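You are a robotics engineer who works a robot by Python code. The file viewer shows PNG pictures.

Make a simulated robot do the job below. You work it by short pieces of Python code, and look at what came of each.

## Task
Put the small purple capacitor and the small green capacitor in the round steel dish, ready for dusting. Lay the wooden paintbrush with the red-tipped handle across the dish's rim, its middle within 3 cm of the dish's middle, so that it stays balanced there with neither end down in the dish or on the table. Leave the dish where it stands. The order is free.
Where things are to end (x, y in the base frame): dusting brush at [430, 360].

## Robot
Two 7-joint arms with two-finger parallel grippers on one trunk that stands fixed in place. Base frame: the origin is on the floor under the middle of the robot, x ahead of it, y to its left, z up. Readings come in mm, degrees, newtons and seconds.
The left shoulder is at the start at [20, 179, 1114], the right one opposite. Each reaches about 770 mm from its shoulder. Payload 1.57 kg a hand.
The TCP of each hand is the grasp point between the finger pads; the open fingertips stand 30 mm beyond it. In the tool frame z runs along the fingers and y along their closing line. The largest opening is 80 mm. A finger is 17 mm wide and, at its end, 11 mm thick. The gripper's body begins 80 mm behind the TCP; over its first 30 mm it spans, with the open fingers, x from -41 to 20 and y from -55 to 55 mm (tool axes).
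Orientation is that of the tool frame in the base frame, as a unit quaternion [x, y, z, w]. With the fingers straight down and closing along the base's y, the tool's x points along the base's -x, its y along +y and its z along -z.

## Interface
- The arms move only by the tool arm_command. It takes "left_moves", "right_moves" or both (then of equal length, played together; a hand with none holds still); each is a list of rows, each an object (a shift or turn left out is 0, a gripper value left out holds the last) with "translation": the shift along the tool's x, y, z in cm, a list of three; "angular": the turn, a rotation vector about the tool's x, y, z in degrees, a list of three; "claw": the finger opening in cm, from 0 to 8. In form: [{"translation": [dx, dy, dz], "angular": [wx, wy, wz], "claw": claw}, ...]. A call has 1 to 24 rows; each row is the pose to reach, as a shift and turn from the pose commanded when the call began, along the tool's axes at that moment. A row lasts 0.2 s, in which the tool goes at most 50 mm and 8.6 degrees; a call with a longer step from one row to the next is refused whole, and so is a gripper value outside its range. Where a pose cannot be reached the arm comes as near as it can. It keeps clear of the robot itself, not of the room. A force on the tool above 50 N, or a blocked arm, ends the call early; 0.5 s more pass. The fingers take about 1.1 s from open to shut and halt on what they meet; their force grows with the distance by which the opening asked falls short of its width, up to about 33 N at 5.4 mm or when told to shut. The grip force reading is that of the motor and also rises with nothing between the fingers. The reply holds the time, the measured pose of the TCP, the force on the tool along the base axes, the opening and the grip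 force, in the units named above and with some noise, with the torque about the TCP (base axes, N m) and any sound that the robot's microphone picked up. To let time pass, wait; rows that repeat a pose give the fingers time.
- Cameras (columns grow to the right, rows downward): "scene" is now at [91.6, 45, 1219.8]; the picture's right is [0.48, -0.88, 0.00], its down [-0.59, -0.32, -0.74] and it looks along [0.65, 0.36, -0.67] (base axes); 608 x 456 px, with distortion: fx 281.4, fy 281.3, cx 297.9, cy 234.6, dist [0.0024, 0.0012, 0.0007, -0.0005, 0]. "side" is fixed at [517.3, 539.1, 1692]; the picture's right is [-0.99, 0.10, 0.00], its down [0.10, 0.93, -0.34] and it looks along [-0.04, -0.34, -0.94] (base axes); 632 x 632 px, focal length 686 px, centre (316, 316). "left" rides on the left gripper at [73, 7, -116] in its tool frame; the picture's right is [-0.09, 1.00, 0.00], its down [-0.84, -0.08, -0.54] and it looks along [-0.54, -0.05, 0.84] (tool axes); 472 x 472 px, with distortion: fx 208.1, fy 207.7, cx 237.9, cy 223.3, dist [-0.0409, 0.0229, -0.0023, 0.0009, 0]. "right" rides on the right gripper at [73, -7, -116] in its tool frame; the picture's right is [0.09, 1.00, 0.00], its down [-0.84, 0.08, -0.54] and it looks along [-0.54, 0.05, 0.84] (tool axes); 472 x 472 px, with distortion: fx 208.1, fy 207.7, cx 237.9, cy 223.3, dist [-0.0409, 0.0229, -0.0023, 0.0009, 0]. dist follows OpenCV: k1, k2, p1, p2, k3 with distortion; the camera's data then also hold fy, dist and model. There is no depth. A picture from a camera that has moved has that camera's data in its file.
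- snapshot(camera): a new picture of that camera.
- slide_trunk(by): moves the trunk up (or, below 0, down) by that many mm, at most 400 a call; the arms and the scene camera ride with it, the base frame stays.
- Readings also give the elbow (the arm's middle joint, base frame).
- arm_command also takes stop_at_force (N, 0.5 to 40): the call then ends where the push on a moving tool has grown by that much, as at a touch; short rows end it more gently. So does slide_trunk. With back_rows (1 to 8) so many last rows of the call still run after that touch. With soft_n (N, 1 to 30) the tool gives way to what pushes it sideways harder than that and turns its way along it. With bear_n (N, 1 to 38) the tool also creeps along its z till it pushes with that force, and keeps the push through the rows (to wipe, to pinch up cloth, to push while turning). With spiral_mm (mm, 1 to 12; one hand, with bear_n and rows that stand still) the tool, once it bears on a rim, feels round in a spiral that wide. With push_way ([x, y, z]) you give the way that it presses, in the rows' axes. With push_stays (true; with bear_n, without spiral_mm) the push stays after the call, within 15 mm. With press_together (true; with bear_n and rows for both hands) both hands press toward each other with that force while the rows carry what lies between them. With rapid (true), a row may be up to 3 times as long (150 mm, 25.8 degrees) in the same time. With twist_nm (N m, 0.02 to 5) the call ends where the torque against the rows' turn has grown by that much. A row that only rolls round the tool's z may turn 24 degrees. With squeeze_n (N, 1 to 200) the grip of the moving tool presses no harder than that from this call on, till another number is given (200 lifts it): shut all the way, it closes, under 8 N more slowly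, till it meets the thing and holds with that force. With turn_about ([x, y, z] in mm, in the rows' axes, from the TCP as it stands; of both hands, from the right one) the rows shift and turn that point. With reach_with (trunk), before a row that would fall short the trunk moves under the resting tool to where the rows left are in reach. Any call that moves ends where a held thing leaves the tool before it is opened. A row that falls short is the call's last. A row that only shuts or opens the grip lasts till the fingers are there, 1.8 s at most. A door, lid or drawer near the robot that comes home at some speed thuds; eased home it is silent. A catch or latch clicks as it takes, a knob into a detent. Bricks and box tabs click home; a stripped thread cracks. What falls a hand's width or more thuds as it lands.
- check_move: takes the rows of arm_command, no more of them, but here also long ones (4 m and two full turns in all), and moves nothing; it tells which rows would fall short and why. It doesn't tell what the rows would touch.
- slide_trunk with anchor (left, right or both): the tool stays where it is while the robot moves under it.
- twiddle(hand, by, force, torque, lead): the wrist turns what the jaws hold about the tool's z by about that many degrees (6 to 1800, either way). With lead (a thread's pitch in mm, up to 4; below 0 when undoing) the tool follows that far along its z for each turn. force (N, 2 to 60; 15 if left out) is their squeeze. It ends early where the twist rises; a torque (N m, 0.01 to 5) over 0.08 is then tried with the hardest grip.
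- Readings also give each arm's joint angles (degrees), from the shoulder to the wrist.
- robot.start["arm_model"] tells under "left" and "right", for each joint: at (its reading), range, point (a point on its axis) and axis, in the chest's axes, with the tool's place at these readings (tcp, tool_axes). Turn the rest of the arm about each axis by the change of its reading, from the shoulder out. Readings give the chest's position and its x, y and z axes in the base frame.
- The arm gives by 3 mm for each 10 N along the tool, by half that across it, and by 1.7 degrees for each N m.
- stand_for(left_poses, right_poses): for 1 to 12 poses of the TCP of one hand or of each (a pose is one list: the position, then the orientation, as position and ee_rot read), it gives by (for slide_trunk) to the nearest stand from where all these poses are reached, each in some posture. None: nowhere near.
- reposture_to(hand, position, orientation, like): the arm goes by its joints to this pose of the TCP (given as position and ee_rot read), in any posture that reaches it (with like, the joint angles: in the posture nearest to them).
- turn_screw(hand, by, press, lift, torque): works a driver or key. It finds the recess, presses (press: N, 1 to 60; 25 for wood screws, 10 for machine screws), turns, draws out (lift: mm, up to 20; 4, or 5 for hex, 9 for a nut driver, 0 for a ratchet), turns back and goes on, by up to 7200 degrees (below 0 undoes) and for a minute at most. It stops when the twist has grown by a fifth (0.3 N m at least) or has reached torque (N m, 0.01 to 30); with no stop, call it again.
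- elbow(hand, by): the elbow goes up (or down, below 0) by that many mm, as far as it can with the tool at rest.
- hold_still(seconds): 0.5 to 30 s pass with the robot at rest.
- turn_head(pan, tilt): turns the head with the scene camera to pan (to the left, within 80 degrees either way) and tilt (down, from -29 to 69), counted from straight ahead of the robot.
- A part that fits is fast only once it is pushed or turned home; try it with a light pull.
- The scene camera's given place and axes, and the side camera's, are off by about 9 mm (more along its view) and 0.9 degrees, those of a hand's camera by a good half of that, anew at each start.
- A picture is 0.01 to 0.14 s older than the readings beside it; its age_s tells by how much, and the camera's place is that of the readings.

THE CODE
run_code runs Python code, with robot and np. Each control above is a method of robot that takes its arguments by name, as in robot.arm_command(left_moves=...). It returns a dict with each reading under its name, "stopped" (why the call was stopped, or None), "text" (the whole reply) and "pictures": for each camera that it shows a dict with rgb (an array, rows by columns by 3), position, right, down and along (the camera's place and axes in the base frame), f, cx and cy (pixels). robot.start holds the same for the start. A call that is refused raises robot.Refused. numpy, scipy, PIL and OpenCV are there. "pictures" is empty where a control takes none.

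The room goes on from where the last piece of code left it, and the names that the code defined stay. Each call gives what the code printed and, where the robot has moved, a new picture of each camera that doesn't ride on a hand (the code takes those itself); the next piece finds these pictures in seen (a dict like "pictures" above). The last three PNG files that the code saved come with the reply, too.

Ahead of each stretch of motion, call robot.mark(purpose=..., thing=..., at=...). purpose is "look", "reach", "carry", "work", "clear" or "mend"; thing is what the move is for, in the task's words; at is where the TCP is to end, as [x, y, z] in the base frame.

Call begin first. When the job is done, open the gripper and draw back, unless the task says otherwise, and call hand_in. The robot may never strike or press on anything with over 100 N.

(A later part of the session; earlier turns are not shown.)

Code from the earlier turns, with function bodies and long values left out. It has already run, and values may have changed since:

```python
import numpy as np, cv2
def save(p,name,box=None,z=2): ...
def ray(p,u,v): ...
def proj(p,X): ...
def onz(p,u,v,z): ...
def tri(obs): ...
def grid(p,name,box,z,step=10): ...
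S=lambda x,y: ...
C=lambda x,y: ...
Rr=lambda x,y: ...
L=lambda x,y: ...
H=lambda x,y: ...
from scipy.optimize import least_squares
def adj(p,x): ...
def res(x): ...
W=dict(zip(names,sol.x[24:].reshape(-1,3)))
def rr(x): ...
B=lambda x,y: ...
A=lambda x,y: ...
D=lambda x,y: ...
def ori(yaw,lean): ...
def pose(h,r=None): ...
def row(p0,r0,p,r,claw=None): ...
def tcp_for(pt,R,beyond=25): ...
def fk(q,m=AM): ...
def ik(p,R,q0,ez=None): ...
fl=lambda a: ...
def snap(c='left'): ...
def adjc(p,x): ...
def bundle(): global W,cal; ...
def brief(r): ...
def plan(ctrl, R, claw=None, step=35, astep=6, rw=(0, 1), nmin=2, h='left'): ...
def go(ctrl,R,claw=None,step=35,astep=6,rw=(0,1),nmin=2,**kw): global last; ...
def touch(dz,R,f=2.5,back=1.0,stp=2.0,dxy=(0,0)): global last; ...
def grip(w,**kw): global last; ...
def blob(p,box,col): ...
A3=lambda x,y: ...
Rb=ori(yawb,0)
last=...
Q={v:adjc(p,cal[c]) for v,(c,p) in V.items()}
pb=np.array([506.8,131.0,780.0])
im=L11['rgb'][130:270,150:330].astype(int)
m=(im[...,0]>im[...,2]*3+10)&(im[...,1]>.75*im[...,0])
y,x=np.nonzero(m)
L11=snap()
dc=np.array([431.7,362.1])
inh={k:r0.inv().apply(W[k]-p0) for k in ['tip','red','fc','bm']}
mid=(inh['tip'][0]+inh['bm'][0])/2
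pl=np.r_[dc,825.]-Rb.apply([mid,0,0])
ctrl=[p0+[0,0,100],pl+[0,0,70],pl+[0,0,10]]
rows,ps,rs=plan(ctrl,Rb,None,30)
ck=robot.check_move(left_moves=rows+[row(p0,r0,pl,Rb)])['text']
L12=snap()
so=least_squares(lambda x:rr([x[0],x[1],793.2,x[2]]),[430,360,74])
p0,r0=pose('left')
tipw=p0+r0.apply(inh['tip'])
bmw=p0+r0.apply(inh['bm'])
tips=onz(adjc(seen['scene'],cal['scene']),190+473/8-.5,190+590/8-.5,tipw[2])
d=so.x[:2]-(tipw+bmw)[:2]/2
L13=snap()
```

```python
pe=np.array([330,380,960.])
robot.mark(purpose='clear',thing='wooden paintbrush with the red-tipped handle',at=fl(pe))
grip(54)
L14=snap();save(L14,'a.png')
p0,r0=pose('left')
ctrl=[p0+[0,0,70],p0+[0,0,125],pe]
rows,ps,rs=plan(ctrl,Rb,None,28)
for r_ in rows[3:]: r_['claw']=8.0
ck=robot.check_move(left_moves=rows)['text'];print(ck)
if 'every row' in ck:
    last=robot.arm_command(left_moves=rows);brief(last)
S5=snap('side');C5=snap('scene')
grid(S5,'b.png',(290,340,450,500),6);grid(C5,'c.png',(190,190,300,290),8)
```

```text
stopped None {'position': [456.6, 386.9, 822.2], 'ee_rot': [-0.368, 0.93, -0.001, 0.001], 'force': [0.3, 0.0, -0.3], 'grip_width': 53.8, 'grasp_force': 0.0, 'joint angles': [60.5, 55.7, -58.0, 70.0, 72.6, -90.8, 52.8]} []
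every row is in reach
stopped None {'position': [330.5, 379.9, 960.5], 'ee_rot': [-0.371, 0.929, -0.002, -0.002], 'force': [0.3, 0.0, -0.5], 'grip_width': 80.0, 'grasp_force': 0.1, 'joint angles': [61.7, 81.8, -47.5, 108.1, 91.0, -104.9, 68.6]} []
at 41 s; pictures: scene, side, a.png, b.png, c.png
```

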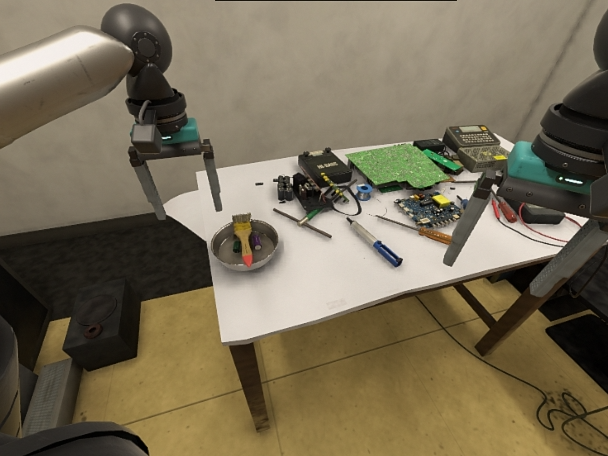

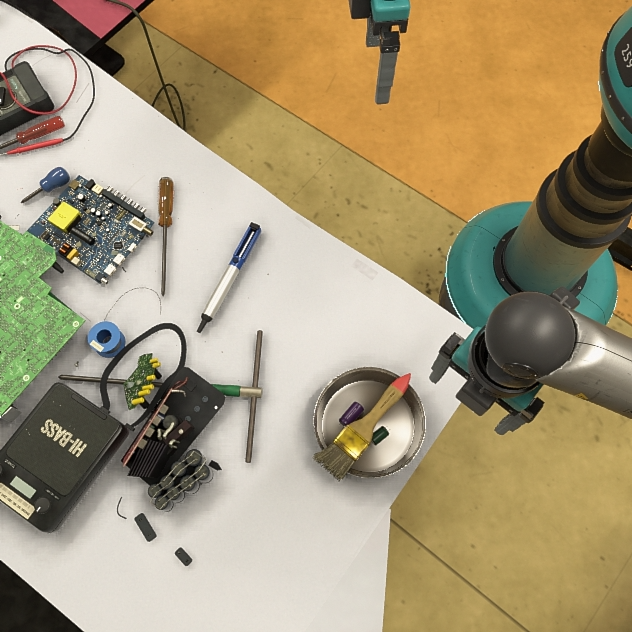

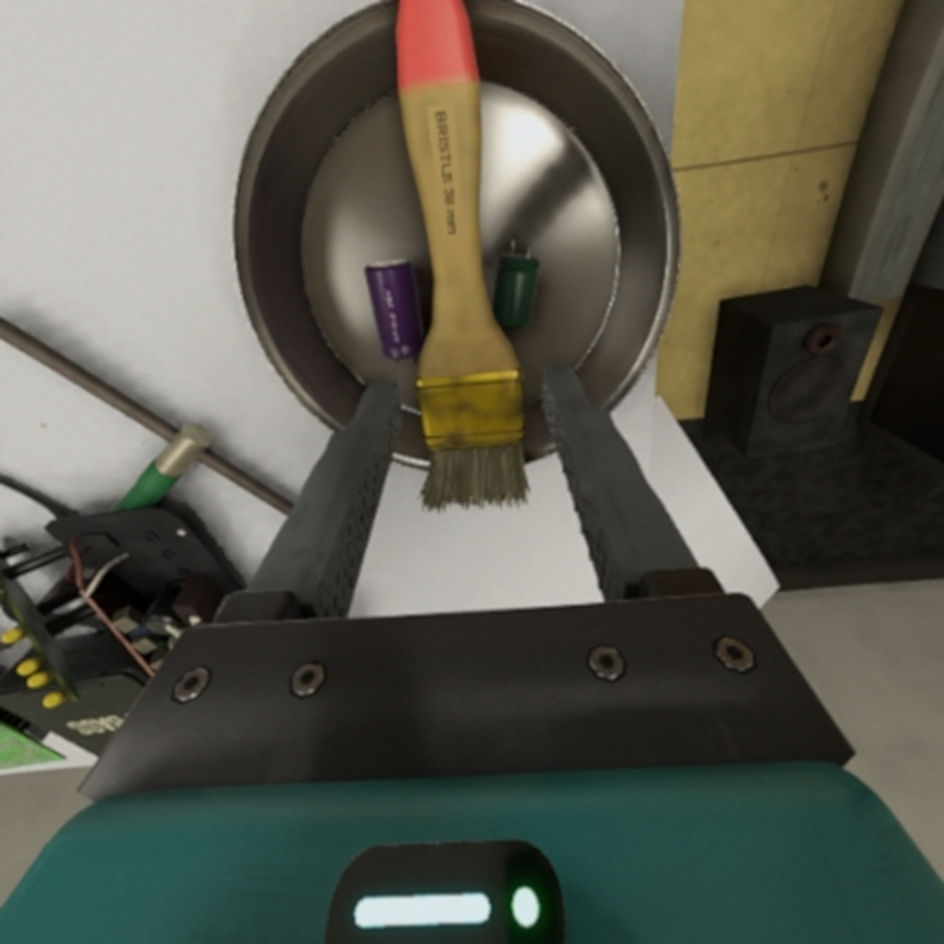

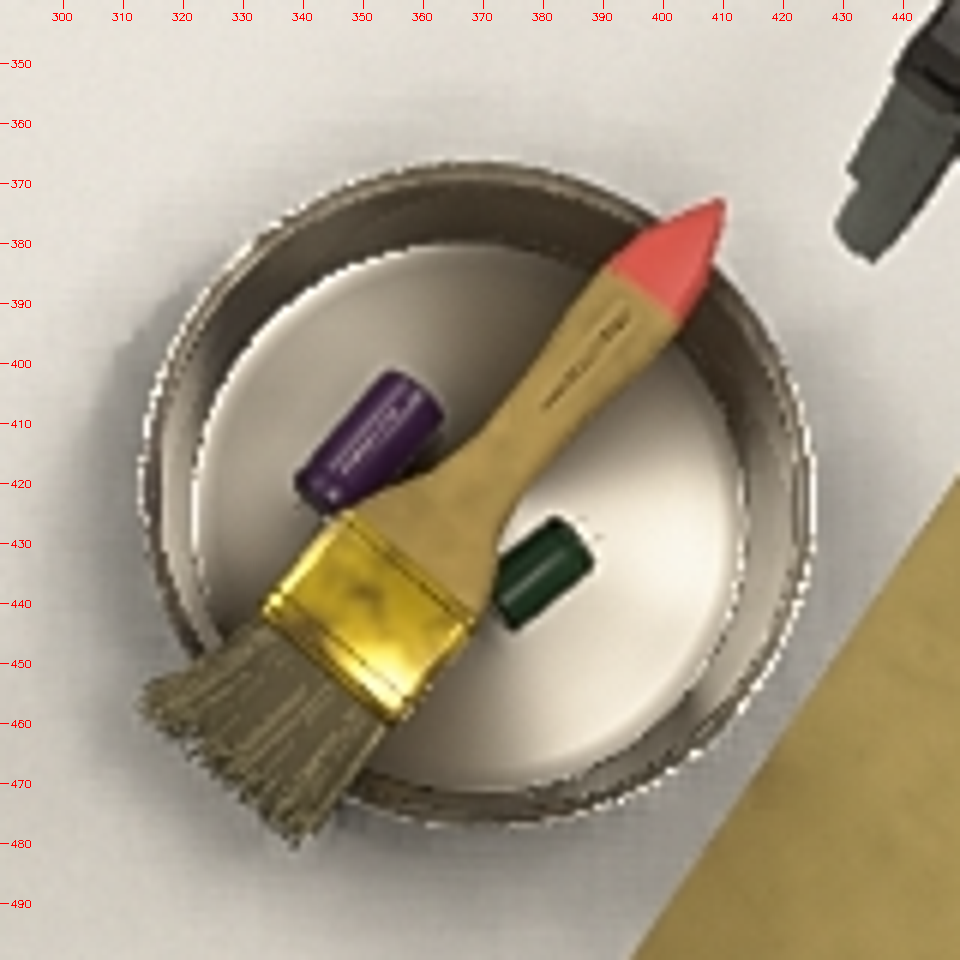

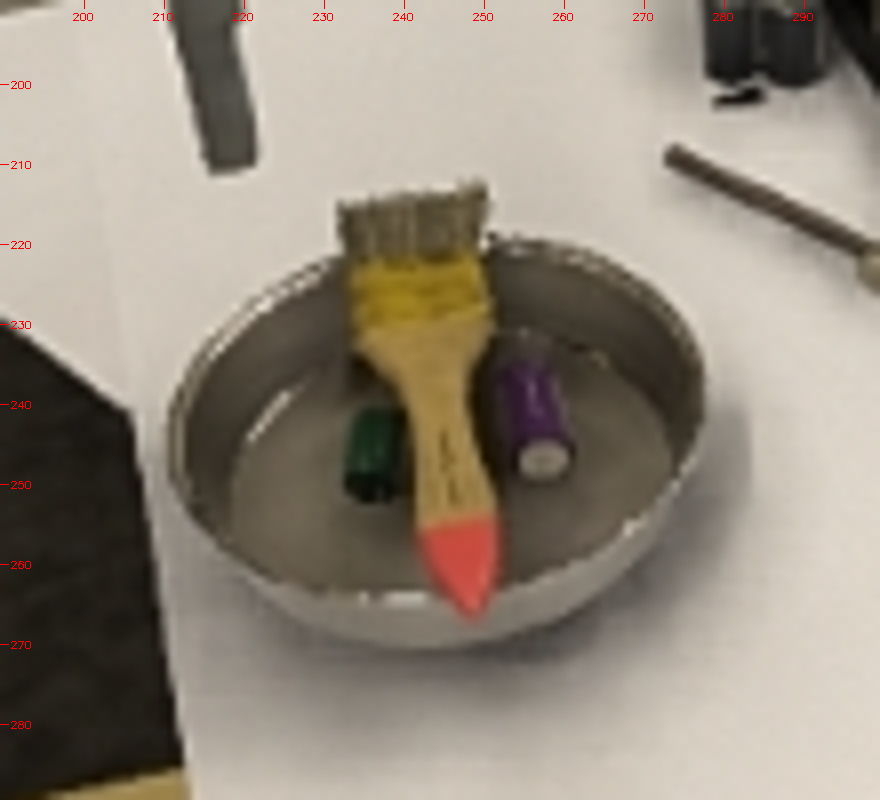

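```python
s5=adjc(S5,cal['side']);c5=adjc(C5,cal['scene'])
a=tri([(s5,290+722/6-.5,340+200/6-.5),(c5,190+475/8-.5,190+619/8-.5)])[0]
b=tri([(s5,290+215/6-.5,340+775/6-.5),(c5,190+412/8-.5,190+195/8-.5)])[0]
print(a.round(1),b.round(1),((a+b)/2).round(1),dc)
```

```text
[369.  304.  795.2] [496.9 420.1 798.5] [432.9 362.  796.8] [431.7 362.1]
at 41 s; pictures: none, as the robot has not moved
```

Request:
hand_in()

```text
Handed in.
```

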